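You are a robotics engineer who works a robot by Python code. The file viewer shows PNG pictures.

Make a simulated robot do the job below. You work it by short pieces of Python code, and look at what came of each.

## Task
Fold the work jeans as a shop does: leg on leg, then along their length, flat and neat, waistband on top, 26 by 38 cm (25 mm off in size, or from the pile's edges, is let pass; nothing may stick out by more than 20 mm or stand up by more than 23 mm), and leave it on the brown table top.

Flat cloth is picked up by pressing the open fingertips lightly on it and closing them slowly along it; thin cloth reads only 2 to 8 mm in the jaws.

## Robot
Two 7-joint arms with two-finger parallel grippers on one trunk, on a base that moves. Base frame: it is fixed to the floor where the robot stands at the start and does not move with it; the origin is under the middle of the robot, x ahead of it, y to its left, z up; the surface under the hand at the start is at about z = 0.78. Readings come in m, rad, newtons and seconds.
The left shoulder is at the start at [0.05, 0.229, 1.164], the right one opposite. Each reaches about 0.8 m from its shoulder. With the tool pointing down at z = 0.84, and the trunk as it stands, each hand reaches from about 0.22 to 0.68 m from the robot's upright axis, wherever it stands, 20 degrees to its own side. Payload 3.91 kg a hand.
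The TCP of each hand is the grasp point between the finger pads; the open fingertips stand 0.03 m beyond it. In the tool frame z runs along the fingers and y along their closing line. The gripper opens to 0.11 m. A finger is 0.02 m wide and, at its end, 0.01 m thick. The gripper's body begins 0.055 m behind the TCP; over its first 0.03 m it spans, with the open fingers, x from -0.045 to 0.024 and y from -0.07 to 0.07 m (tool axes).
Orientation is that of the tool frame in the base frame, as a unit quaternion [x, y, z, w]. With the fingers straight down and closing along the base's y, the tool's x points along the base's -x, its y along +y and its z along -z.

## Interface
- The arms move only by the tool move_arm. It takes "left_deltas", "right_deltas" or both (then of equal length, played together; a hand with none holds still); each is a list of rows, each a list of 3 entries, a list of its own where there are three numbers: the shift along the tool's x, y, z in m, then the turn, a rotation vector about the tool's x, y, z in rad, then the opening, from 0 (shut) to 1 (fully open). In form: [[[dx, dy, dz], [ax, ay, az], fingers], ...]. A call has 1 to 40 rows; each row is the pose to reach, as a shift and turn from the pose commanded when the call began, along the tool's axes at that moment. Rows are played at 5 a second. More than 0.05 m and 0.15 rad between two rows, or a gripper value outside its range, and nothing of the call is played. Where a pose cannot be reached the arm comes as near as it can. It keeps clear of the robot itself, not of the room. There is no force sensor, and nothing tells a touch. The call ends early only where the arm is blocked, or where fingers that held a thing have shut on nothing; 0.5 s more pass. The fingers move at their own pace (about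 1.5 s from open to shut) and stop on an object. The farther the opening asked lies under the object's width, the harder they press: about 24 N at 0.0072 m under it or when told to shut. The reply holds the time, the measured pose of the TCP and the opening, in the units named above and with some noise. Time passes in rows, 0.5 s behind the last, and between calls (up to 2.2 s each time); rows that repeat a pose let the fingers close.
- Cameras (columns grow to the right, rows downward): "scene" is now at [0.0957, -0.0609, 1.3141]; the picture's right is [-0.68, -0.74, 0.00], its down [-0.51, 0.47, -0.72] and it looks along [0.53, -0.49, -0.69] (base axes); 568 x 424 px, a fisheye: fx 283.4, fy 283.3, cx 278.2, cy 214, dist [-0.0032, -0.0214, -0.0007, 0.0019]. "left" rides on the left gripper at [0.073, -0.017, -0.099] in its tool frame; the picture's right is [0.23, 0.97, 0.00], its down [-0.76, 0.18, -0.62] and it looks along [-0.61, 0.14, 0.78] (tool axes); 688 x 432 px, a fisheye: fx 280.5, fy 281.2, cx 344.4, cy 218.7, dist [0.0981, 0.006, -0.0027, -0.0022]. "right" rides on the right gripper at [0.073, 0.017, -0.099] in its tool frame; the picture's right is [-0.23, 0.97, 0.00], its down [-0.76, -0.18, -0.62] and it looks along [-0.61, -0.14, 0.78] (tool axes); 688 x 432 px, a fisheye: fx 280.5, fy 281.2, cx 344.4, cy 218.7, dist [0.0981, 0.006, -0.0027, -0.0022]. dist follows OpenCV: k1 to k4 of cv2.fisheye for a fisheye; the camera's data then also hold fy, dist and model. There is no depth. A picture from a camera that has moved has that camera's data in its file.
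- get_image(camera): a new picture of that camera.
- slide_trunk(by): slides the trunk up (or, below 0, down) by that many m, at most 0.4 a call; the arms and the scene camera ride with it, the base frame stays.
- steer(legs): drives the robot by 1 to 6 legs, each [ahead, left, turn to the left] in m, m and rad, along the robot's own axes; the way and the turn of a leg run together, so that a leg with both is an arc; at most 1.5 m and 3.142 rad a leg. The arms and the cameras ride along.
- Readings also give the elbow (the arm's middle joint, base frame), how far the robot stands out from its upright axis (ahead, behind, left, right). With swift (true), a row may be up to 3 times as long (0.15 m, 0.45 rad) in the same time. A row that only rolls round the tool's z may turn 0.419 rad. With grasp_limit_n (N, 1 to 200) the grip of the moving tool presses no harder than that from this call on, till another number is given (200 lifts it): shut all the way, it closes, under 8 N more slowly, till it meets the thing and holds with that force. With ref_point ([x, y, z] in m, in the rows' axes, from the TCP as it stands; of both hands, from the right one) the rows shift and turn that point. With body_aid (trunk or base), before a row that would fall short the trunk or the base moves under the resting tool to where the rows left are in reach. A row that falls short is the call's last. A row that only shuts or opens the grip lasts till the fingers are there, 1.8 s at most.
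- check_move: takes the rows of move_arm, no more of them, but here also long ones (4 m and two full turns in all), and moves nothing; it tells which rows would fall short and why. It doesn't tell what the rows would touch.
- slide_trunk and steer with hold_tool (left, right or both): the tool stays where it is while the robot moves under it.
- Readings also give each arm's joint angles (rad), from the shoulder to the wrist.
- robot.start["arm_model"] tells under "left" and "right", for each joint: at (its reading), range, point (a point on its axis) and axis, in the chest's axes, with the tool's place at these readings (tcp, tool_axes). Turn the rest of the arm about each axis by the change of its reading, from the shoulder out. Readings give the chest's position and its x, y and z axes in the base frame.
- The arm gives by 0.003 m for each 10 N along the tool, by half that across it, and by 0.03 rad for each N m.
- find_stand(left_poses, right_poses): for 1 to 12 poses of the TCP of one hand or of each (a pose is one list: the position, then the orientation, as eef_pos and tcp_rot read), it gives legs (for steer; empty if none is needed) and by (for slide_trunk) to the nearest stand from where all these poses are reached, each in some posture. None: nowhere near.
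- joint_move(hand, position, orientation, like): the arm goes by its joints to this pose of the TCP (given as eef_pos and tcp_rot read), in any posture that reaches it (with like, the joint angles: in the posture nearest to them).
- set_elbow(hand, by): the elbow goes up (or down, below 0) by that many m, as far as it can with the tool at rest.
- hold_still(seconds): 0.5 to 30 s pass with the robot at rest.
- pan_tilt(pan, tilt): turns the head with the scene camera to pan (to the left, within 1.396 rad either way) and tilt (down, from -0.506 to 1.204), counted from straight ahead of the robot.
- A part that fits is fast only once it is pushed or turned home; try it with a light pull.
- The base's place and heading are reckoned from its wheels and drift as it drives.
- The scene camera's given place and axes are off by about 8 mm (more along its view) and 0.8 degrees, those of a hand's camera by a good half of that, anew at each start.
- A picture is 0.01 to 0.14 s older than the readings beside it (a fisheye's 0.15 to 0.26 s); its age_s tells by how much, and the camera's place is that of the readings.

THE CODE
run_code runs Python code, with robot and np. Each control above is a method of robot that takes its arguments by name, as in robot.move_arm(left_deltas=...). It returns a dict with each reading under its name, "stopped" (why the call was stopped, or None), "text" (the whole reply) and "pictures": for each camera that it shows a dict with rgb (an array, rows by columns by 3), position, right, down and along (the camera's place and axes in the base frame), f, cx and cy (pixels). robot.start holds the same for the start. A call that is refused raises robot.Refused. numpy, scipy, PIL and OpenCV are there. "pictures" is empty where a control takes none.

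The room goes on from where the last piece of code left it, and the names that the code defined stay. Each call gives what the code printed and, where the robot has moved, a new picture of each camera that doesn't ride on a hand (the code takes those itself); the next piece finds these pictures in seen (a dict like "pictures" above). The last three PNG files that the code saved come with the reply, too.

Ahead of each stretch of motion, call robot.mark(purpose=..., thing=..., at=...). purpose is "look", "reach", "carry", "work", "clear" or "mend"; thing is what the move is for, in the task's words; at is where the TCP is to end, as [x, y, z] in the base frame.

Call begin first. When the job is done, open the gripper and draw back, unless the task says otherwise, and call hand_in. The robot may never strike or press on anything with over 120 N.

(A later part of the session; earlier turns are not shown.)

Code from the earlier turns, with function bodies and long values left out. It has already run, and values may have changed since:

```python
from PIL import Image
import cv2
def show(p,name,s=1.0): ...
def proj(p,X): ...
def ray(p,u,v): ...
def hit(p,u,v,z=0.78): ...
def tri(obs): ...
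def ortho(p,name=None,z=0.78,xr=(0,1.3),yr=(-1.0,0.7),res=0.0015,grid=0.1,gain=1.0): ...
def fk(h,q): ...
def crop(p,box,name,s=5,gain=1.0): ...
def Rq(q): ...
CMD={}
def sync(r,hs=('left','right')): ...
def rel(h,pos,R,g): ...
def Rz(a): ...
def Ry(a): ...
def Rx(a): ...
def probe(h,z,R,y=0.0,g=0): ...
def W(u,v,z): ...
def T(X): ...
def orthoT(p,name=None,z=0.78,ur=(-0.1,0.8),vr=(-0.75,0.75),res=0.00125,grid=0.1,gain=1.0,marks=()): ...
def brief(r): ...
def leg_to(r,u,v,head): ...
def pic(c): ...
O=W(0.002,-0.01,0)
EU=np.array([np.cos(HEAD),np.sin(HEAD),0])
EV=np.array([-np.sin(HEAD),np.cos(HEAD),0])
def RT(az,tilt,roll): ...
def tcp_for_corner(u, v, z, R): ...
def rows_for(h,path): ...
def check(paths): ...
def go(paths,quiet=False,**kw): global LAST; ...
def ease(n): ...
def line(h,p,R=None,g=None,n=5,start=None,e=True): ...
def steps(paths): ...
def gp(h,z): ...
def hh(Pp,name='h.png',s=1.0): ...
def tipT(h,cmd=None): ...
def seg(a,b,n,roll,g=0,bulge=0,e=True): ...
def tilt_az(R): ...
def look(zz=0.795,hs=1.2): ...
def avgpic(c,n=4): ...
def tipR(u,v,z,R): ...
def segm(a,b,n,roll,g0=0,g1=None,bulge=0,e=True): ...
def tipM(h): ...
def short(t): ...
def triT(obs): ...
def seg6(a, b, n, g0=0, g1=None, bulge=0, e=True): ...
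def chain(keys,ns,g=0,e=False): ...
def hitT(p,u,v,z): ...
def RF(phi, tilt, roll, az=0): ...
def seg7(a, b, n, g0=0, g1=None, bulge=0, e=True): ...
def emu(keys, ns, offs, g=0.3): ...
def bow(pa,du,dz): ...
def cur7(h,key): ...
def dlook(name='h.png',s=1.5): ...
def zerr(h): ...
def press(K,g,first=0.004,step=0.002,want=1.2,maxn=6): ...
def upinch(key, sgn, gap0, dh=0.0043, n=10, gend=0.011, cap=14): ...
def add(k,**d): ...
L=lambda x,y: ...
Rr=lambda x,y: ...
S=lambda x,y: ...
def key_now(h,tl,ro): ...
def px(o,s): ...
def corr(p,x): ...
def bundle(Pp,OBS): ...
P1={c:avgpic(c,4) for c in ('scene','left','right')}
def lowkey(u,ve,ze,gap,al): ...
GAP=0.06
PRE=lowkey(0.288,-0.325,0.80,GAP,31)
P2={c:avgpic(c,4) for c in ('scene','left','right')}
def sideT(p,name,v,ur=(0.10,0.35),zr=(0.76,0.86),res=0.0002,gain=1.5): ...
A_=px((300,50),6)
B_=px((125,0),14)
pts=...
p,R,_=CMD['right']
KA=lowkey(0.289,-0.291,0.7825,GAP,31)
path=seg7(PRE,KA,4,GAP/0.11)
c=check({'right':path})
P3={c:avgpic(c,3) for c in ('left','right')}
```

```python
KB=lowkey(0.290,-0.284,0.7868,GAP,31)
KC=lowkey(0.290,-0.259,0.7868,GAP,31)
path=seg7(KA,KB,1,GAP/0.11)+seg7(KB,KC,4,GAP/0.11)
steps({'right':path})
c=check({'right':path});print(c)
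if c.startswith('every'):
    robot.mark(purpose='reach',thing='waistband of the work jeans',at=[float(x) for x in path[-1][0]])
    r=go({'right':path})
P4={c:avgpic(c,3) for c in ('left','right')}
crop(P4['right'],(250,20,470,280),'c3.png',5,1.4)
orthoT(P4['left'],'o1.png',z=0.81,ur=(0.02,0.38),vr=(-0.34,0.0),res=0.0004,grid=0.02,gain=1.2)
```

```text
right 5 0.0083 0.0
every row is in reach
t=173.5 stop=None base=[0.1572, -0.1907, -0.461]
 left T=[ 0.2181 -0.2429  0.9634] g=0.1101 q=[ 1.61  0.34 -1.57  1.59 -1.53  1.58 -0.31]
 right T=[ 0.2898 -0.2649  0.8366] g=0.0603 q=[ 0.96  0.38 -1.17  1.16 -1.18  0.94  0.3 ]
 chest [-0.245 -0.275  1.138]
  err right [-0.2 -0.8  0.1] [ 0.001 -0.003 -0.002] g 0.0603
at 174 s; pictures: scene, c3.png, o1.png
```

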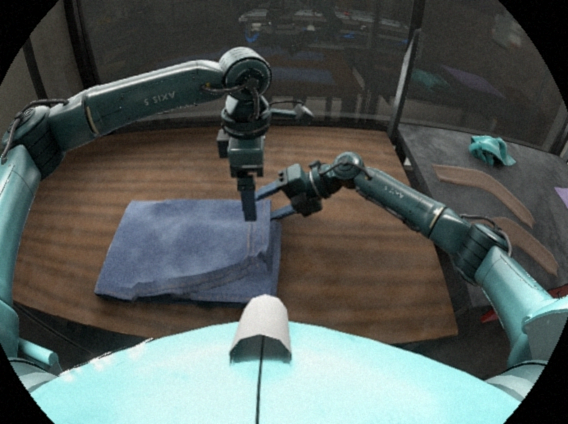

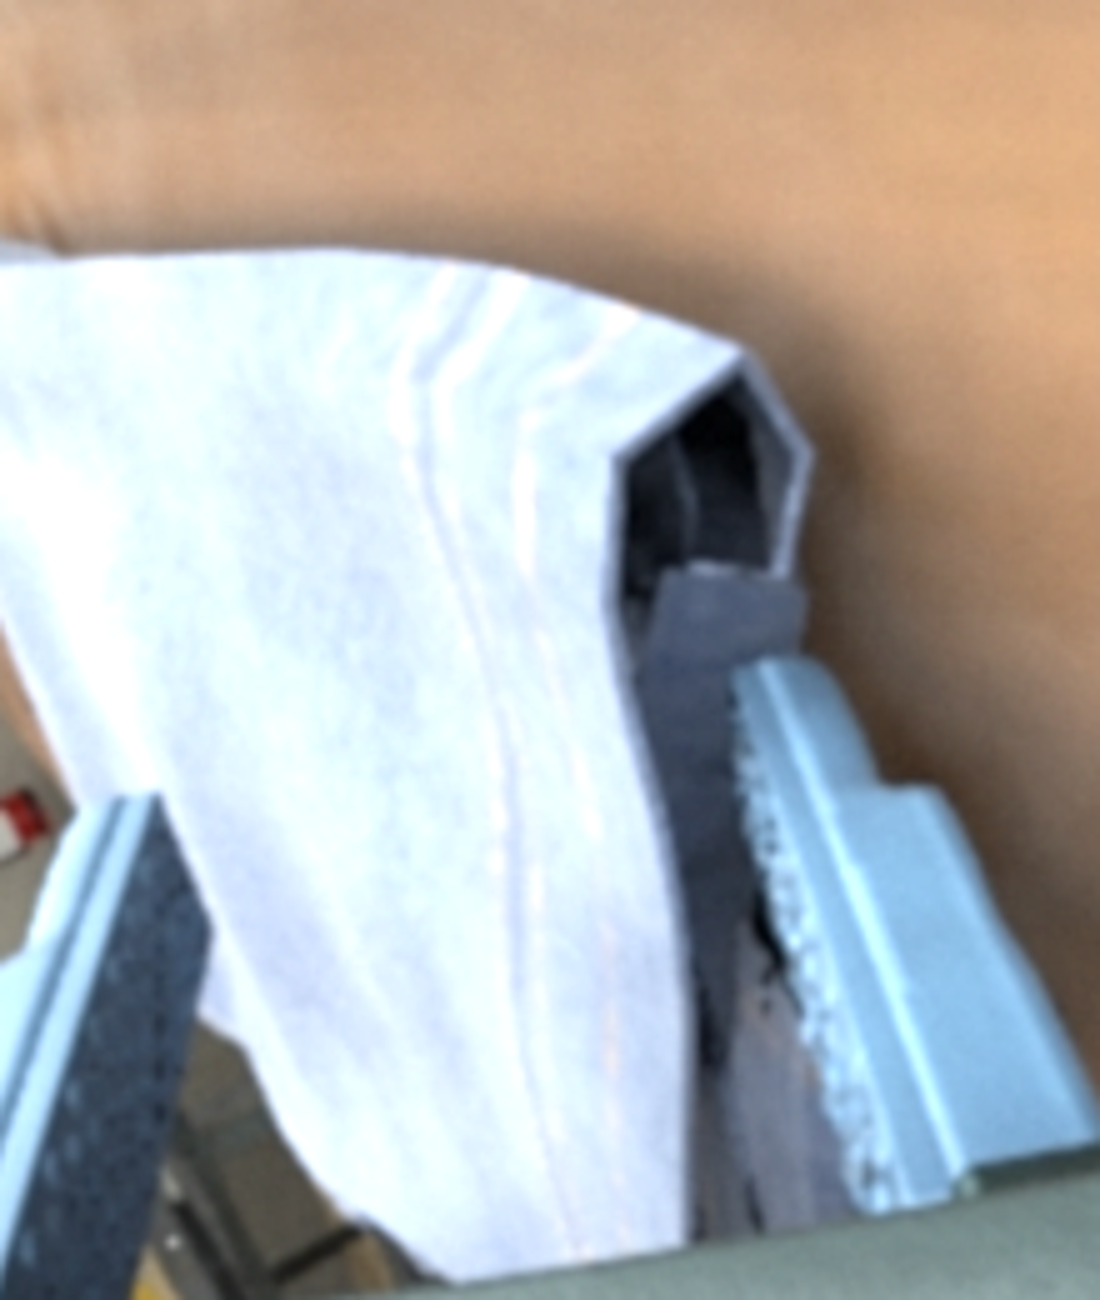

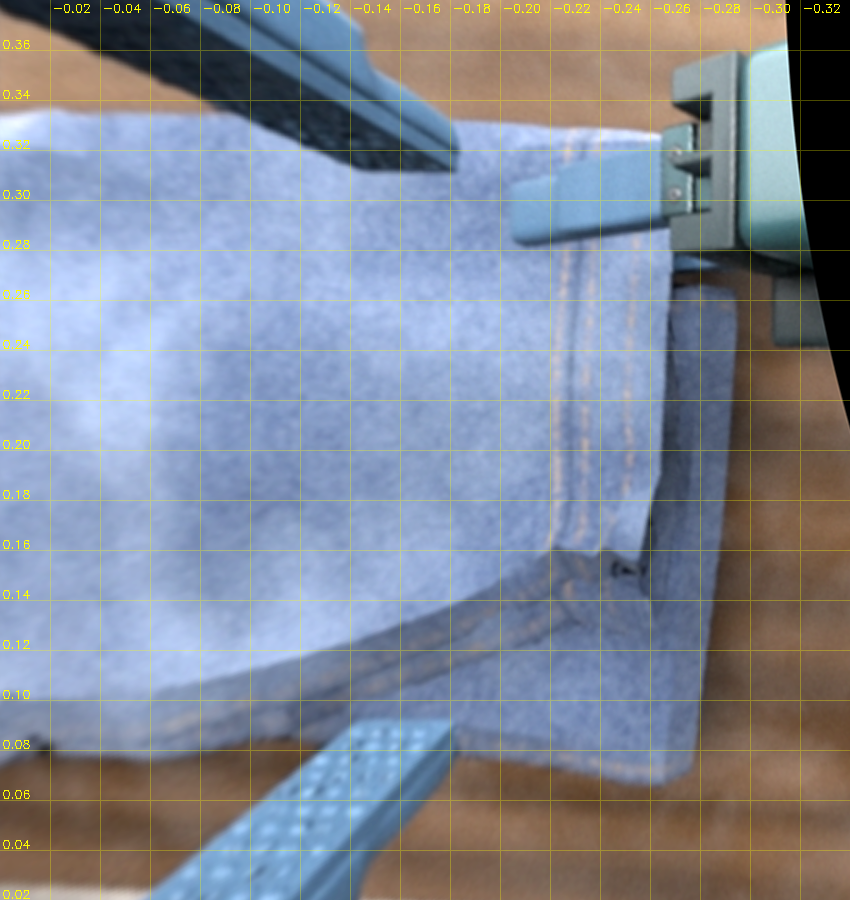

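```python
KD=list(KC);KD[1]=-0.2465;KD[2]=0.822
path=seg7(KC,KD,6,GAP/0.11,0.0,e=False)+seg7(KD,KD,1,0.0)
steps({'right':path})
c=check({'right':path});print(c)
if c.startswith('every'):
    robot.mark(purpose='reach',thing='waistband of the work jeans',at=[float(x) for x in path[-1][0]])
    r=go({'right':path})
P5={c:avgpic(c,3) for c in ('left','right')}
crop(P5['right'],(250,20,470,280),'c3.png',5,1.4)
orthoT(P5['left'],'o1.png',z=0.81,ur=(0.02,0.38),vr=(-0.34,0.0),res=0.0004,grid=0.02,gain=1.2)
```

```text
right 7 0.0014 0.0
every row is in reach
t=175.2 stop=None base=[0.1572, -0.1907, -0.461]
 left T=[ 0.2181 -0.2429  0.9633] g=0.1101 q=[ 1.61  0.34 -1.57  1.59 -1.53  1.58 -0.31]
 right T=[ 0.2898 -0.2724  0.8375] g=0.0042 q=[ 0.96  0.39 -1.17  1.17 -1.17  0.94  0.29]
 chest [-0.245 -0.275  1.138]
  err right [-0.2 -0.1  0. ] [ 0.001 -0.006 -0.   ] g 0.0042
at 175 s; pictures: scene, c3.png, o1.png
```

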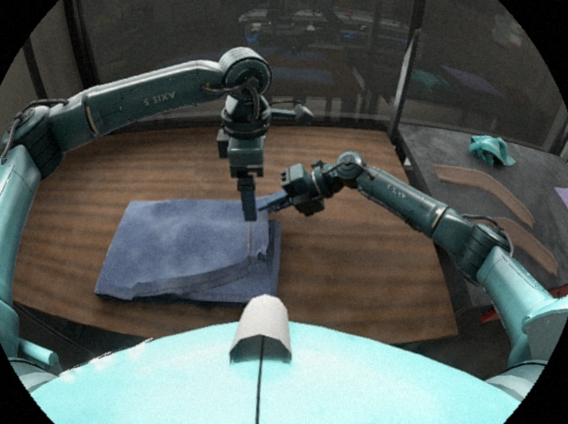

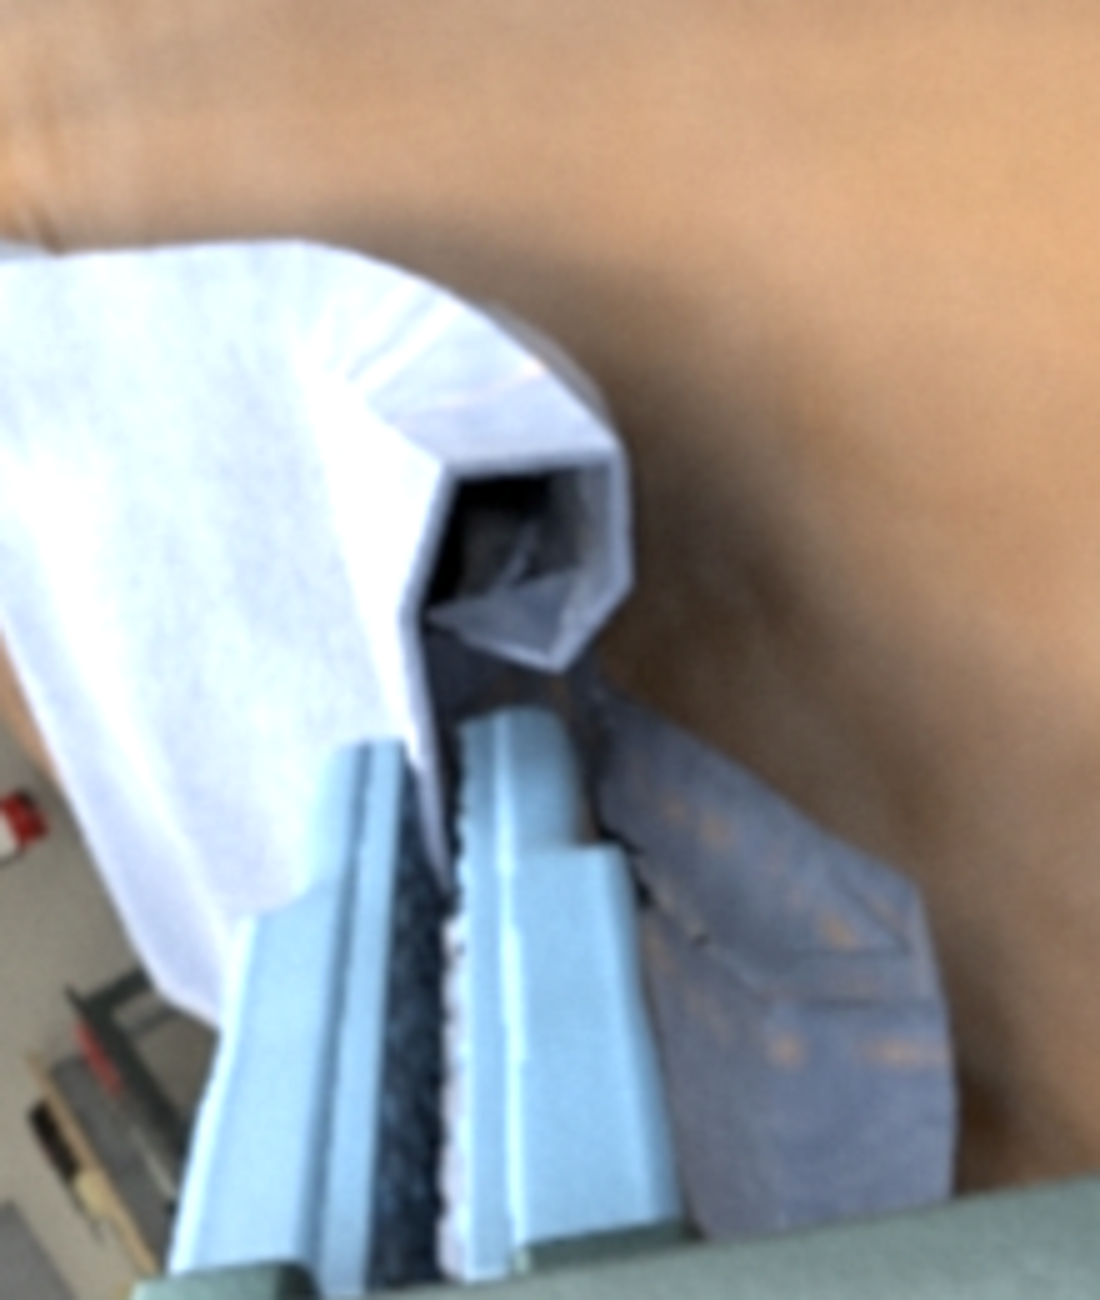

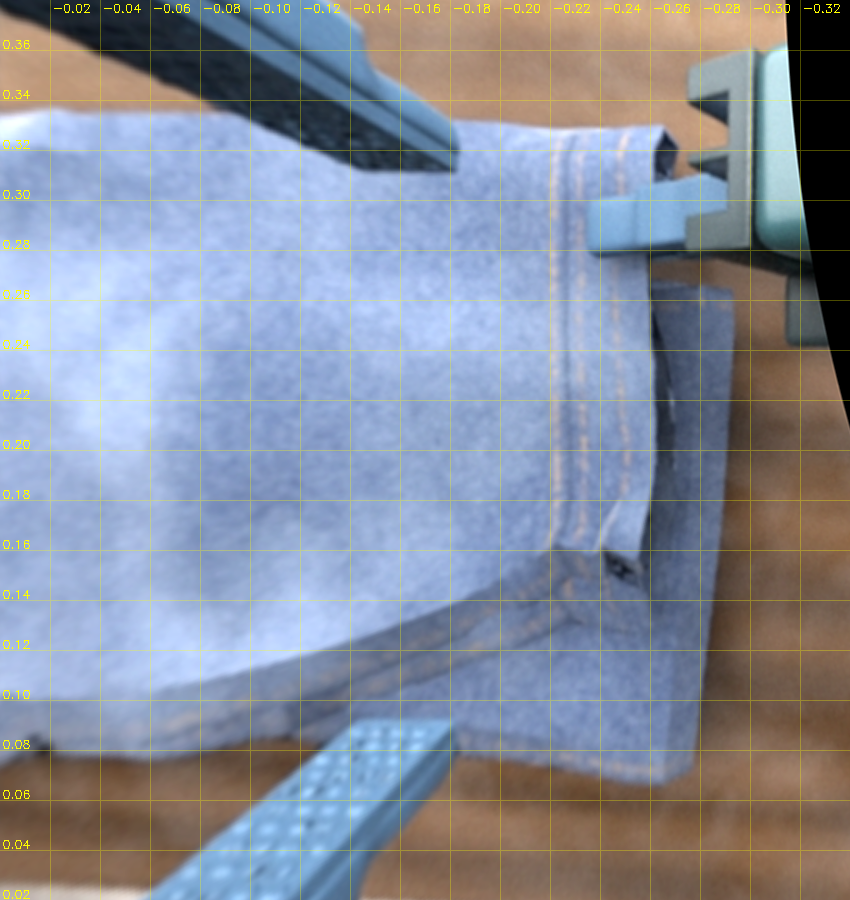

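```python
KE=add(KD,v=-0.020,z=0.012)
path=seg7(KD,KE,6,0.0)
c=check({'right':path});print(c)
if c.startswith('every'):
    robot.mark(purpose='work',thing='waistband of the work jeans',at=[float(x) for x in path[-1][0]])
    r=go({'right':path})
P6={c:avgpic(c,3) for c in ('scene','left','right')}
crop(P6['right'],(250,20,470,280),'c3.png',5,1.4)
orthoT(P6['left'],'o1.png',z=0.81,ur=(0.02,0.38),vr=(-0.34,0.0),res=0.0004,grid=0.02,gain=1.2)
crop(P6['scene'],(80,185,300,315),'c1.png',6,1.7)
```

```text
every row is in reach
t=176.8 stop=None base=[0.1572, -0.1907, -0.461]
 left T=[ 0.2182 -0.2428  0.9633] g=0.1101 q=[ 1.61  0.34 -1.57  1.59 -1.53  1.58 -0.31]
 right T=[ 0.2897 -0.292   0.8498] g=0.0042 q=[ 0.97  0.45 -1.15  1.21 -1.16  0.97  0.3 ]
 chest [-0.245 -0.275  1.138]
  err right [-0.3  0.2  0.3] [ 0.001 -0.006 -0.   ] g 0.0042
at 177 s; pictures: scene, c3.png, o1.png, c1.png
```

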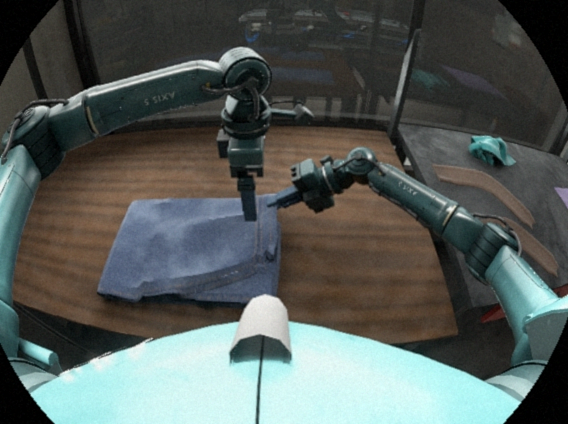

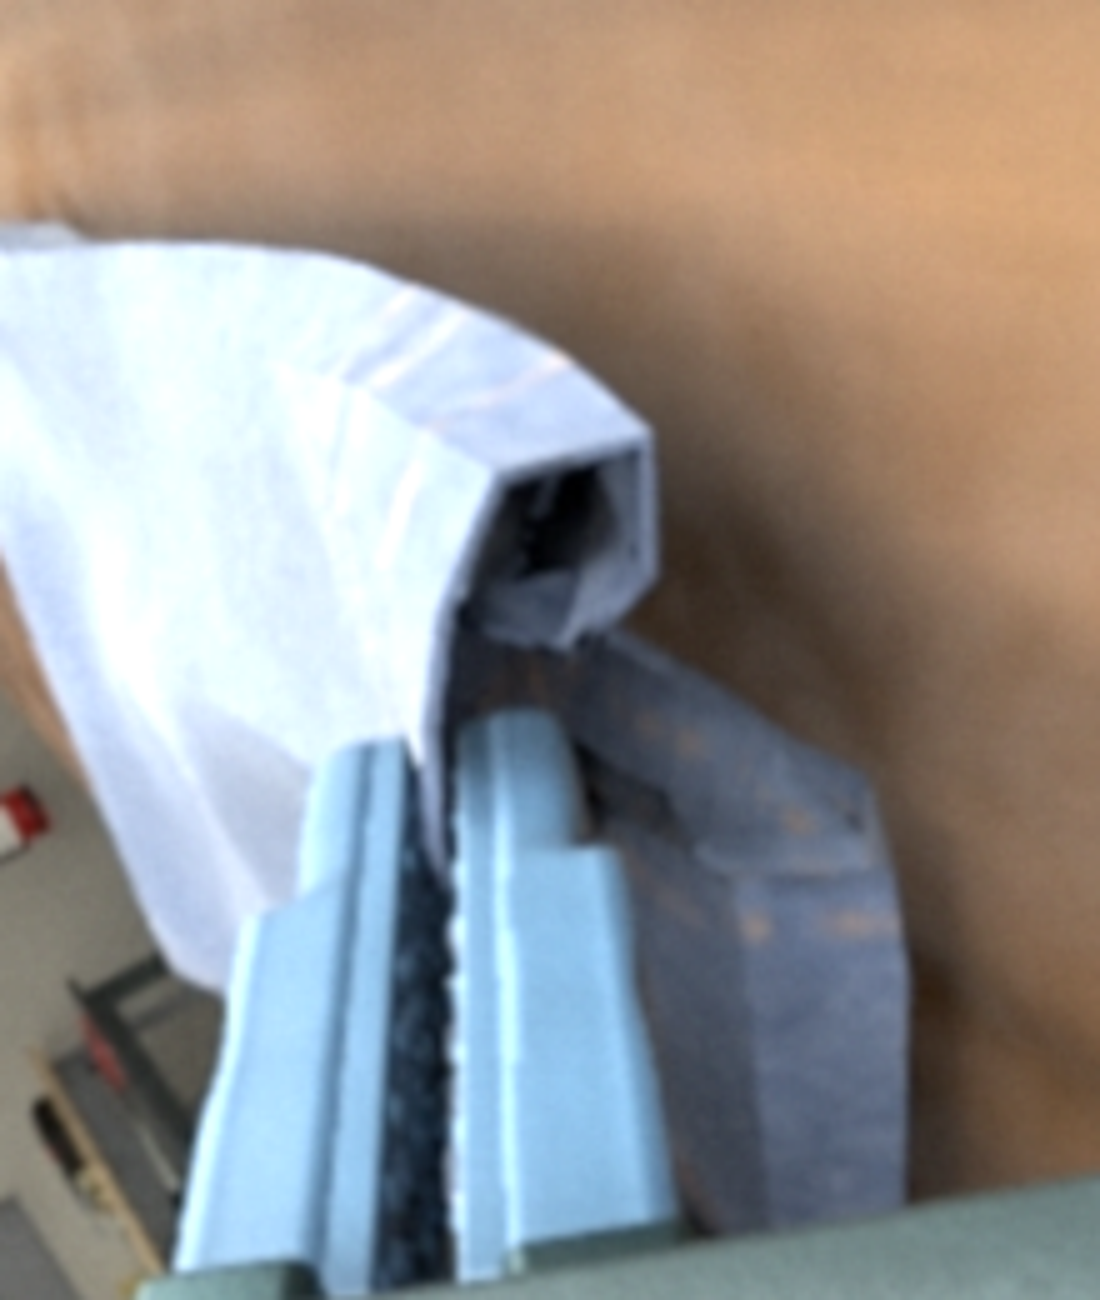

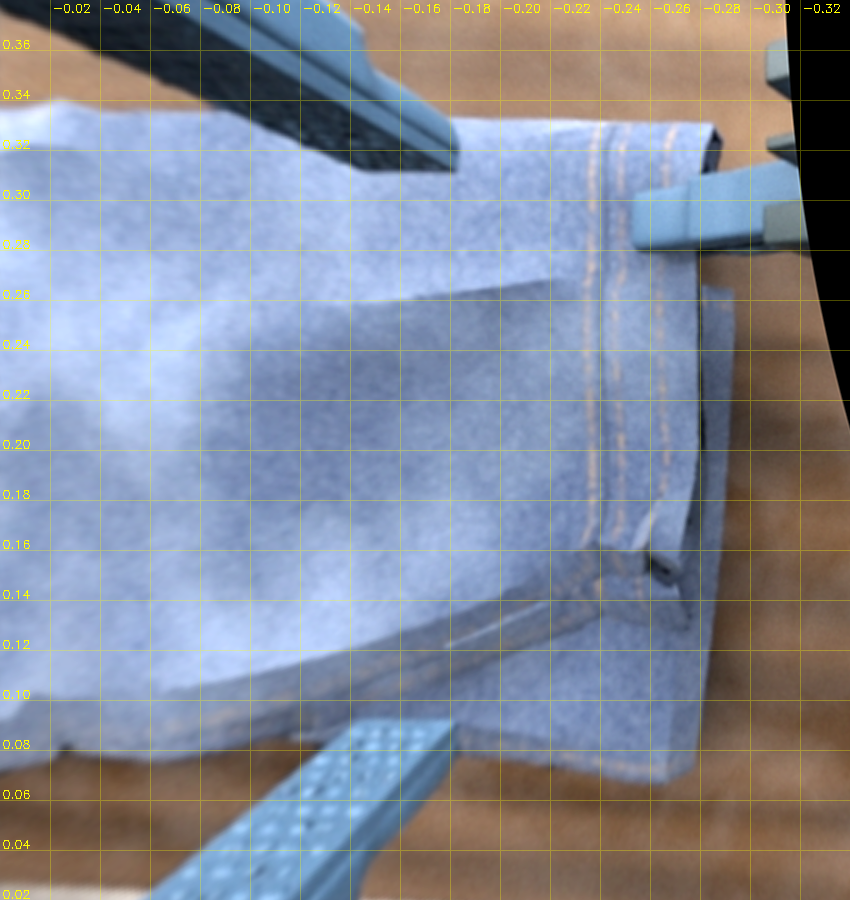

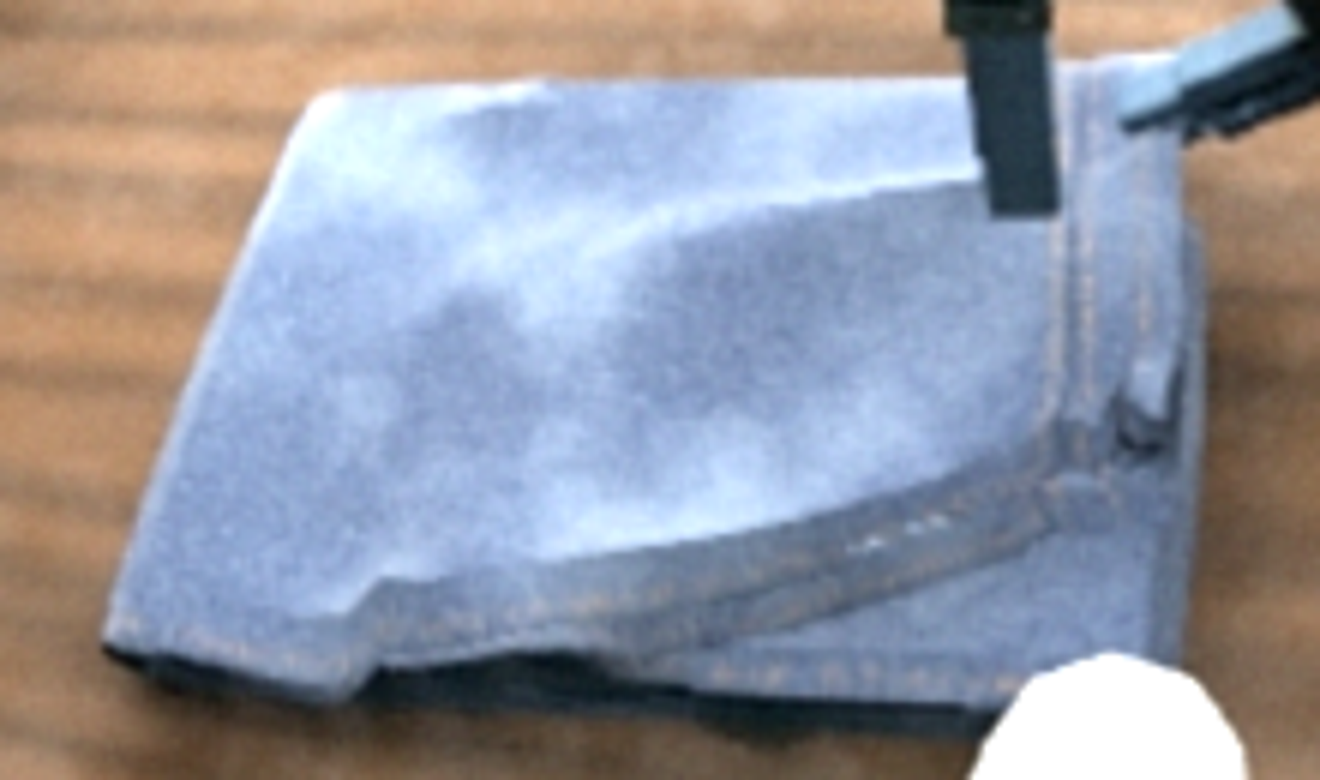

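```python
KF=add(KE,v=-0.009,z=-0.001)
KG=add(KF,v=-0.0015,z=-0.010)
path=seg7(KE,KF,3,0.0,e=False)+seg7(KF,KG,2,0.0,e=False)
c=check({'right':path});print(c)
if c.startswith('every'):
    robot.mark(purpose='work',thing='waistband of the work jeans',at=[float(x) for x in path[-1][0]])
    r=go({'right':path})
P7={c:avgpic(c,3) for c in ('scene','left','right')}
crop(P7['right'],(250,20,470,280),'c3.png',5,1.4)
orthoT(P7['left'],'o1.png',z=0.815,ur=(0.02,0.38),vr=(-0.34,0.0),res=0.0004,grid=0.02,gain=1.2)
crop(P7['scene'],(80,185,300,315),'c1.png',6,1.7)
```

```text
every row is in reach
t=178.4 stop=None base=[0.1572, -0.1907, -0.461]
 left T=[ 0.2181 -0.2428  0.9633] g=0.1101 q=[ 1.61  0.34 -1.57  1.59 -1.53  1.58 -0.31]
 right T=[ 0.29   -0.3025  0.8384] g=0.0042 q=[ 0.95  0.46 -1.14  1.19 -1.14  0.98  0.26]
 chest [-0.245 -0.275  1.138]
  err right [-0.   0.3 -0.1] [ 0.001 -0.006 -0.   ] g 0.0042
at 178 s; pictures: scene, c3.png, o1.png, c1.png
```

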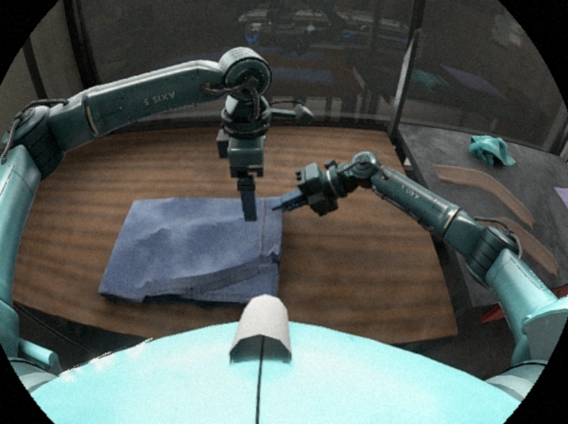

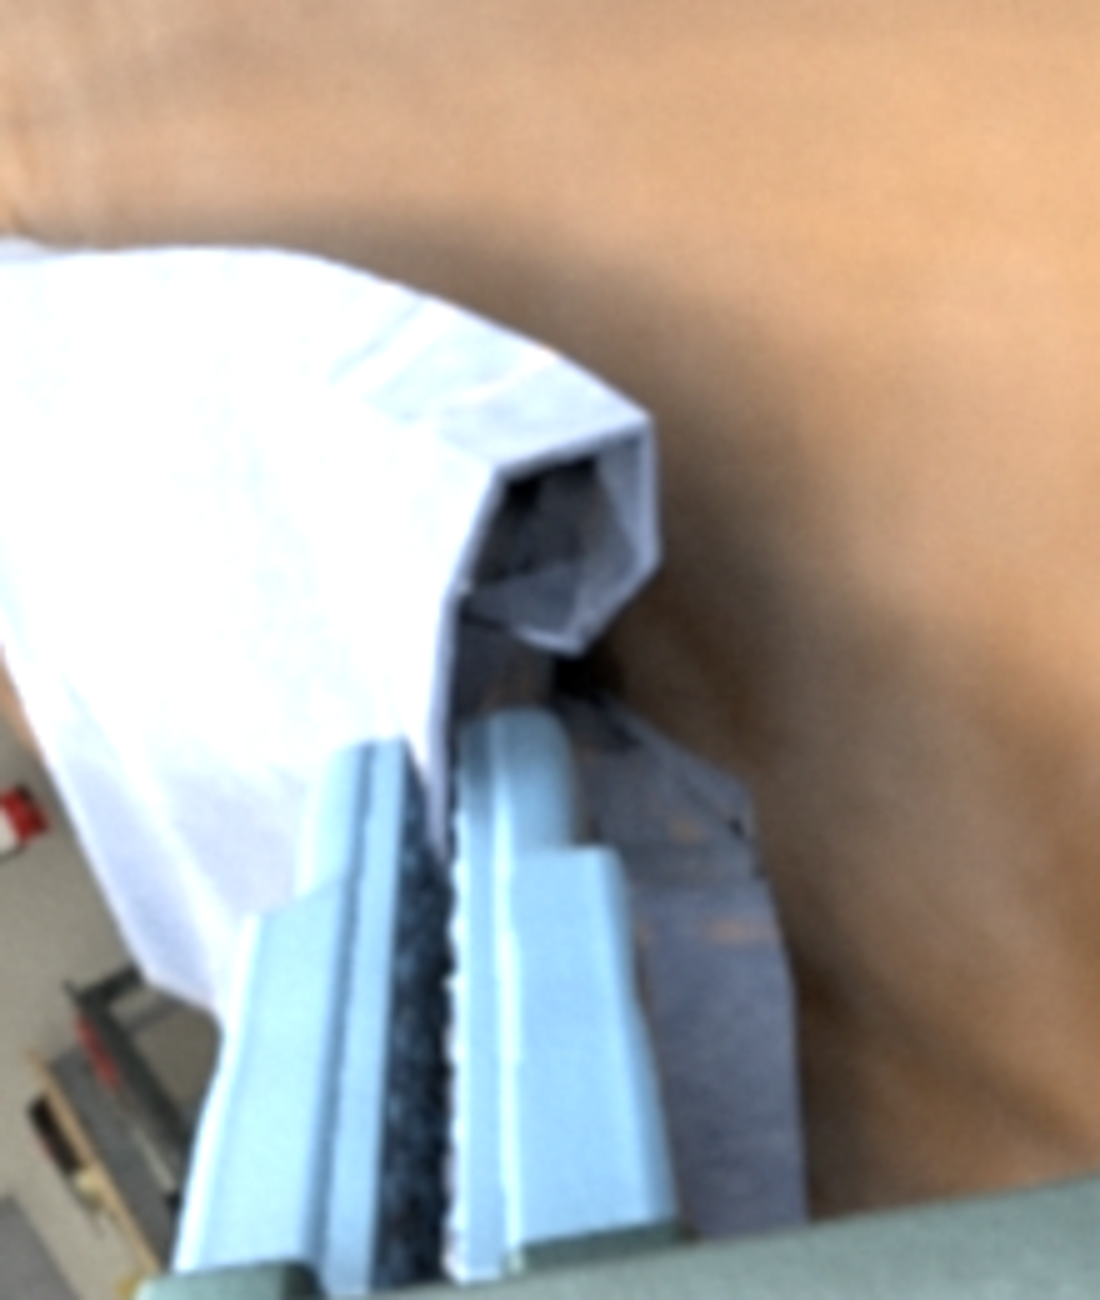

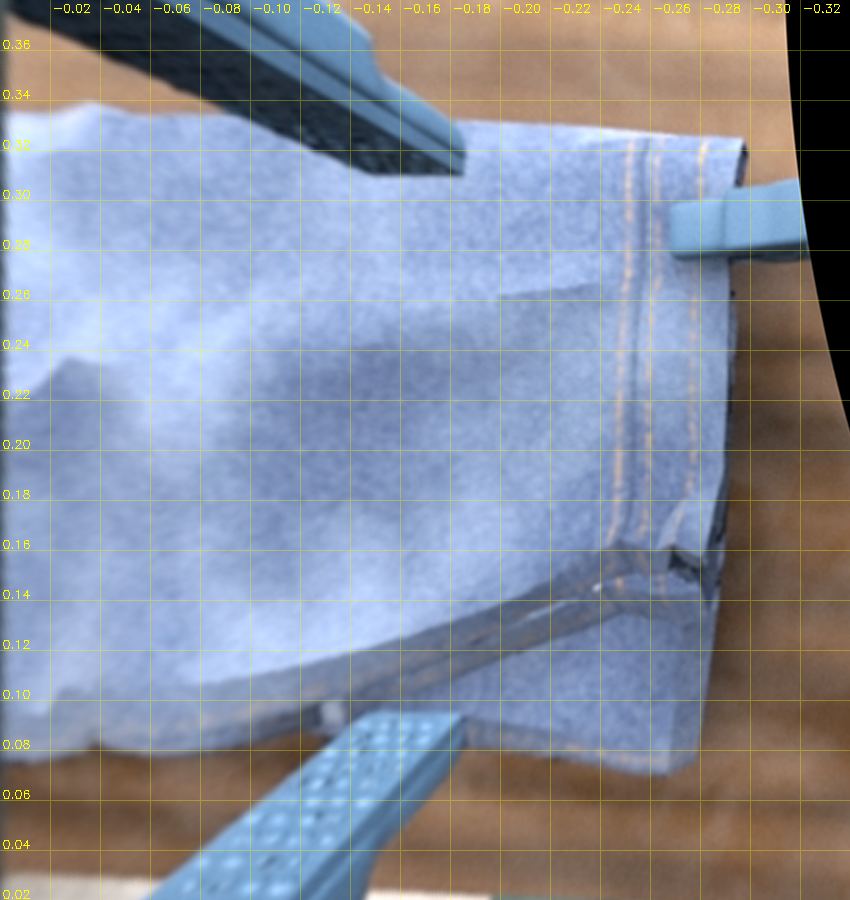

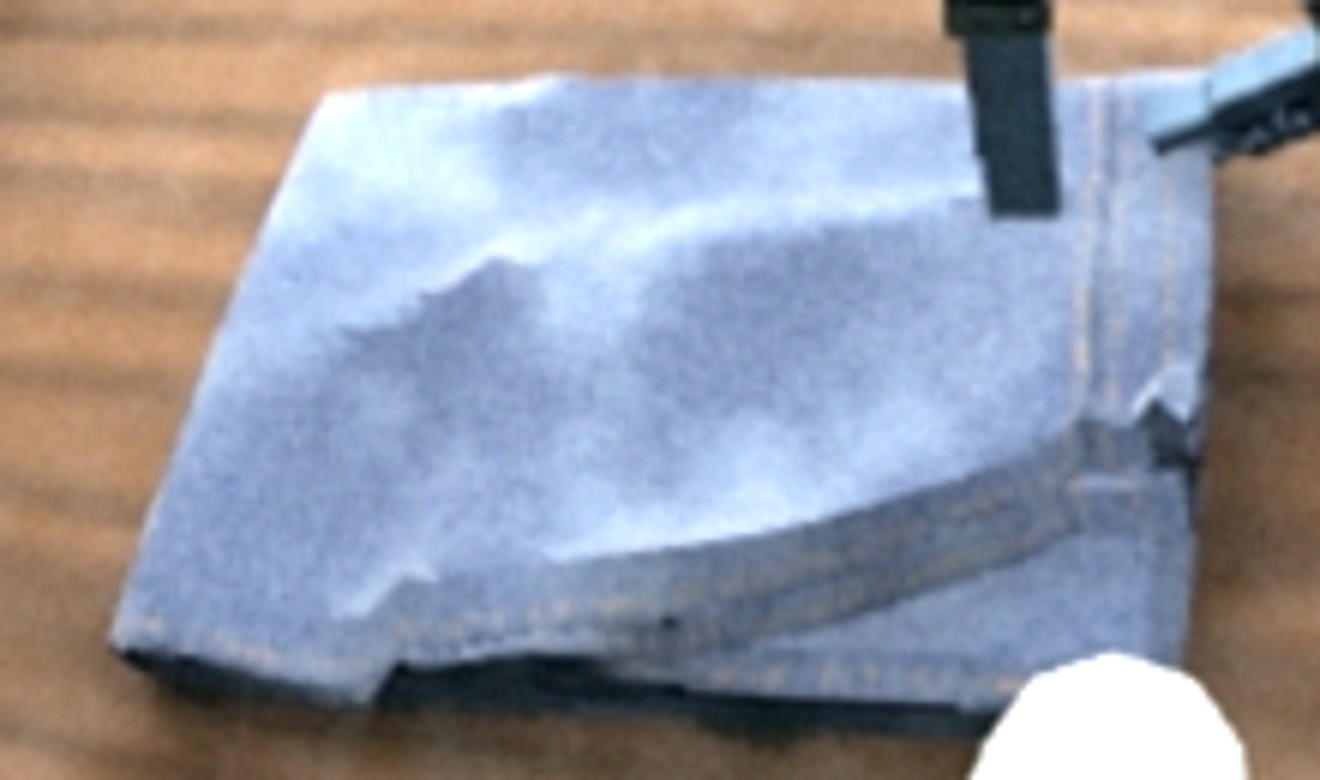

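```python
KH=add(KG,v=-0.006,z=-0.001)
KI=add(KH,v=-0.035,z=0.004)
KJ=[0.262,-0.385,0.865,0,0,-180,-50]
path=seg7(KG,KH,4,0.0,0.042/0.11,e=False)+seg7(KH,KI,3,0.042/0.11,0.05/0.11,e=False)+seg7(KI,KJ,4,0.05/0.11,1.0,e=False)
steps({'right':path})
c=check({'right':path});print(c)
if c.startswith('every'):
    robot.mark(purpose='clear',thing='waistband of the work jeans',at=[float(x) for x in path[-1][0]])
    r=go({'right':path})
P8={c:avgpic(c,5) for c in ('scene','left','right')}
hh(P8,'h.png',1.6)
orthoT(P8['left'],'o1.png',z=0.815,ur=(0.02,0.38),vr=(-0.34,0.0),res=0.0004,grid=0.02,gain=1.2)
crop(P8['scene'],(80,185,300,315),'c1.png',6,1.7)
```

```text
right 11 0.0206 0.039
every row is in reach
t=181.2 stop=None base=[0.1572, -0.1907, -0.461]
 left T=[ 0.2182 -0.2428  0.9633] g=0.1101 q=[ 1.61  0.34 -1.57  1.59 -1.53  1.58 -0.31]
 right T=[ 0.2616 -0.4077  0.8847] g=0.1094 q=[ 1.02  0.77 -1.14  1.47 -1.18  1.1   0.4 ]
 chest [-0.245 -0.275  1.138]
  err right [-0.4  0.2  0.4] [ 0.003 -0.001 -0.003] g 0.1094
at 181 s; pictures: scene, h.png, o1.png, c1.png
```

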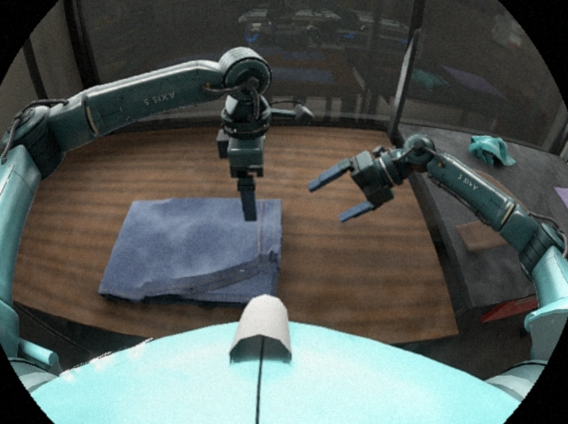

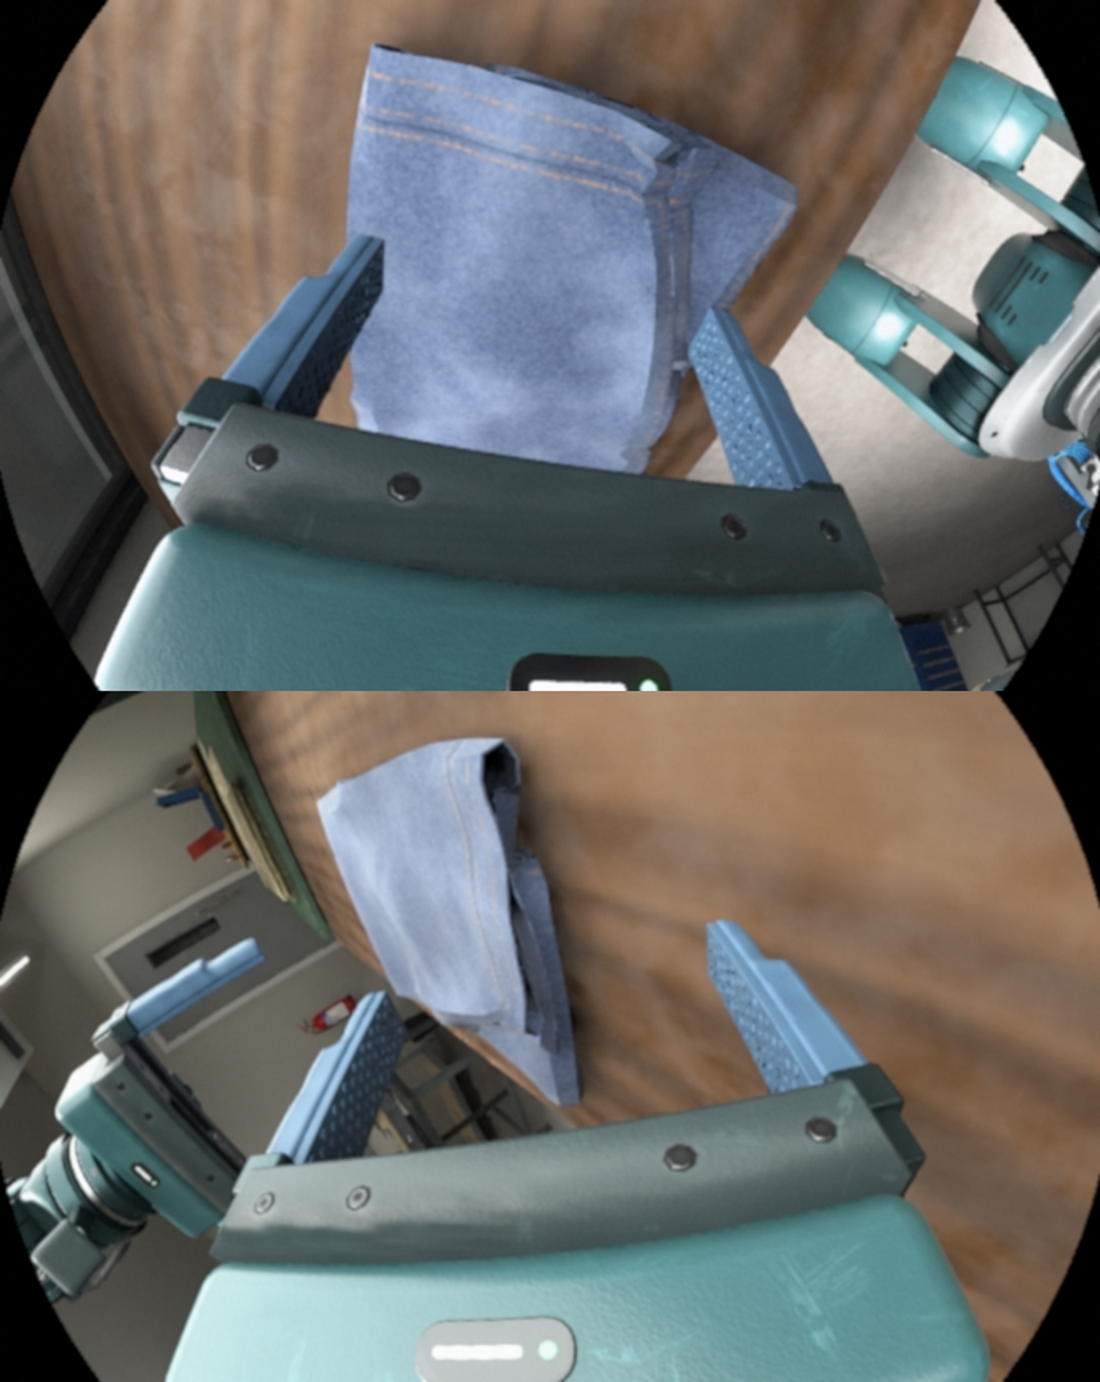

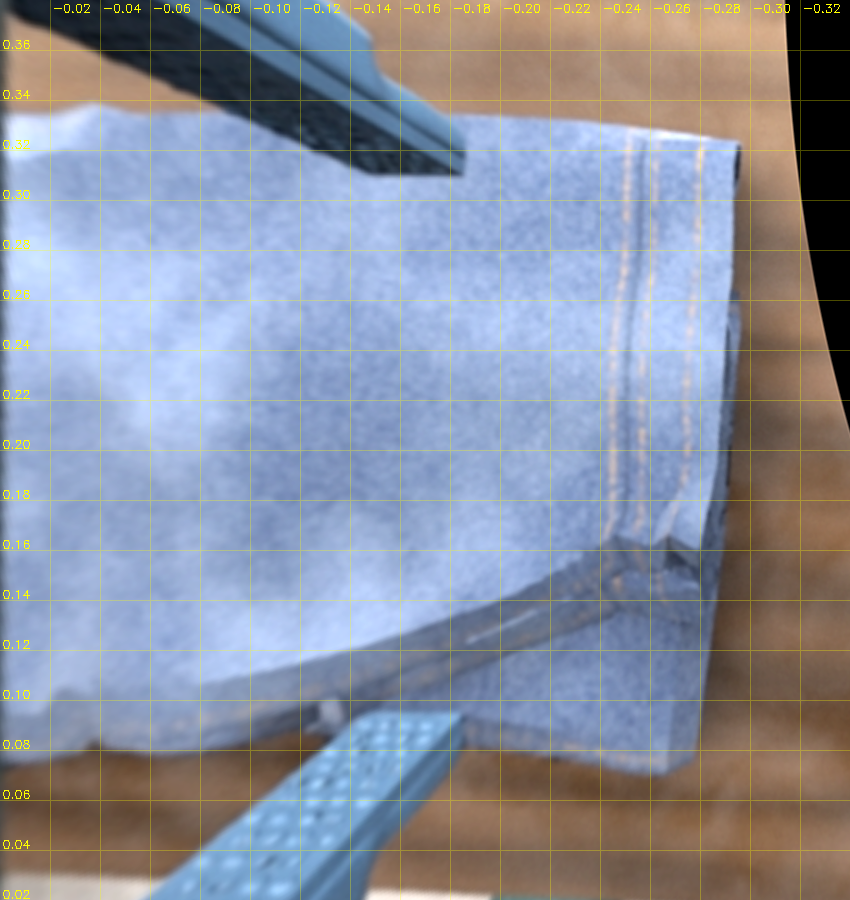

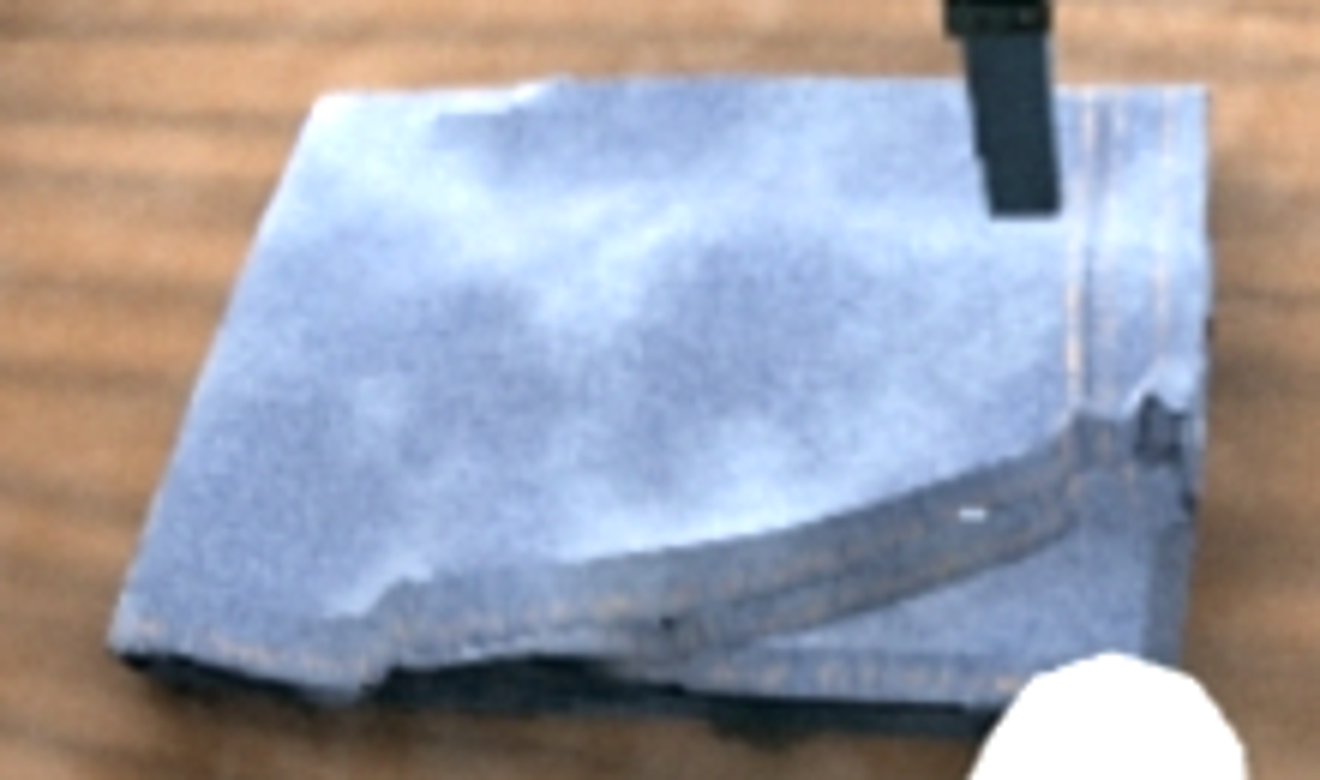

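```python
crop(P8['left'],(210,15,510,195),'c2.png',5,1.2)
crop(P8['right'],(185,15,385,275),'c3.png',5,1.3)
sideT(P8['right'],'s1.png',-0.285,ur=(0.05,0.35),zr=(0.76,0.88),res=0.00022,gain=1.1)
```

```text
at 181 s; pictures: c2.png, c3.png, s1.png
```

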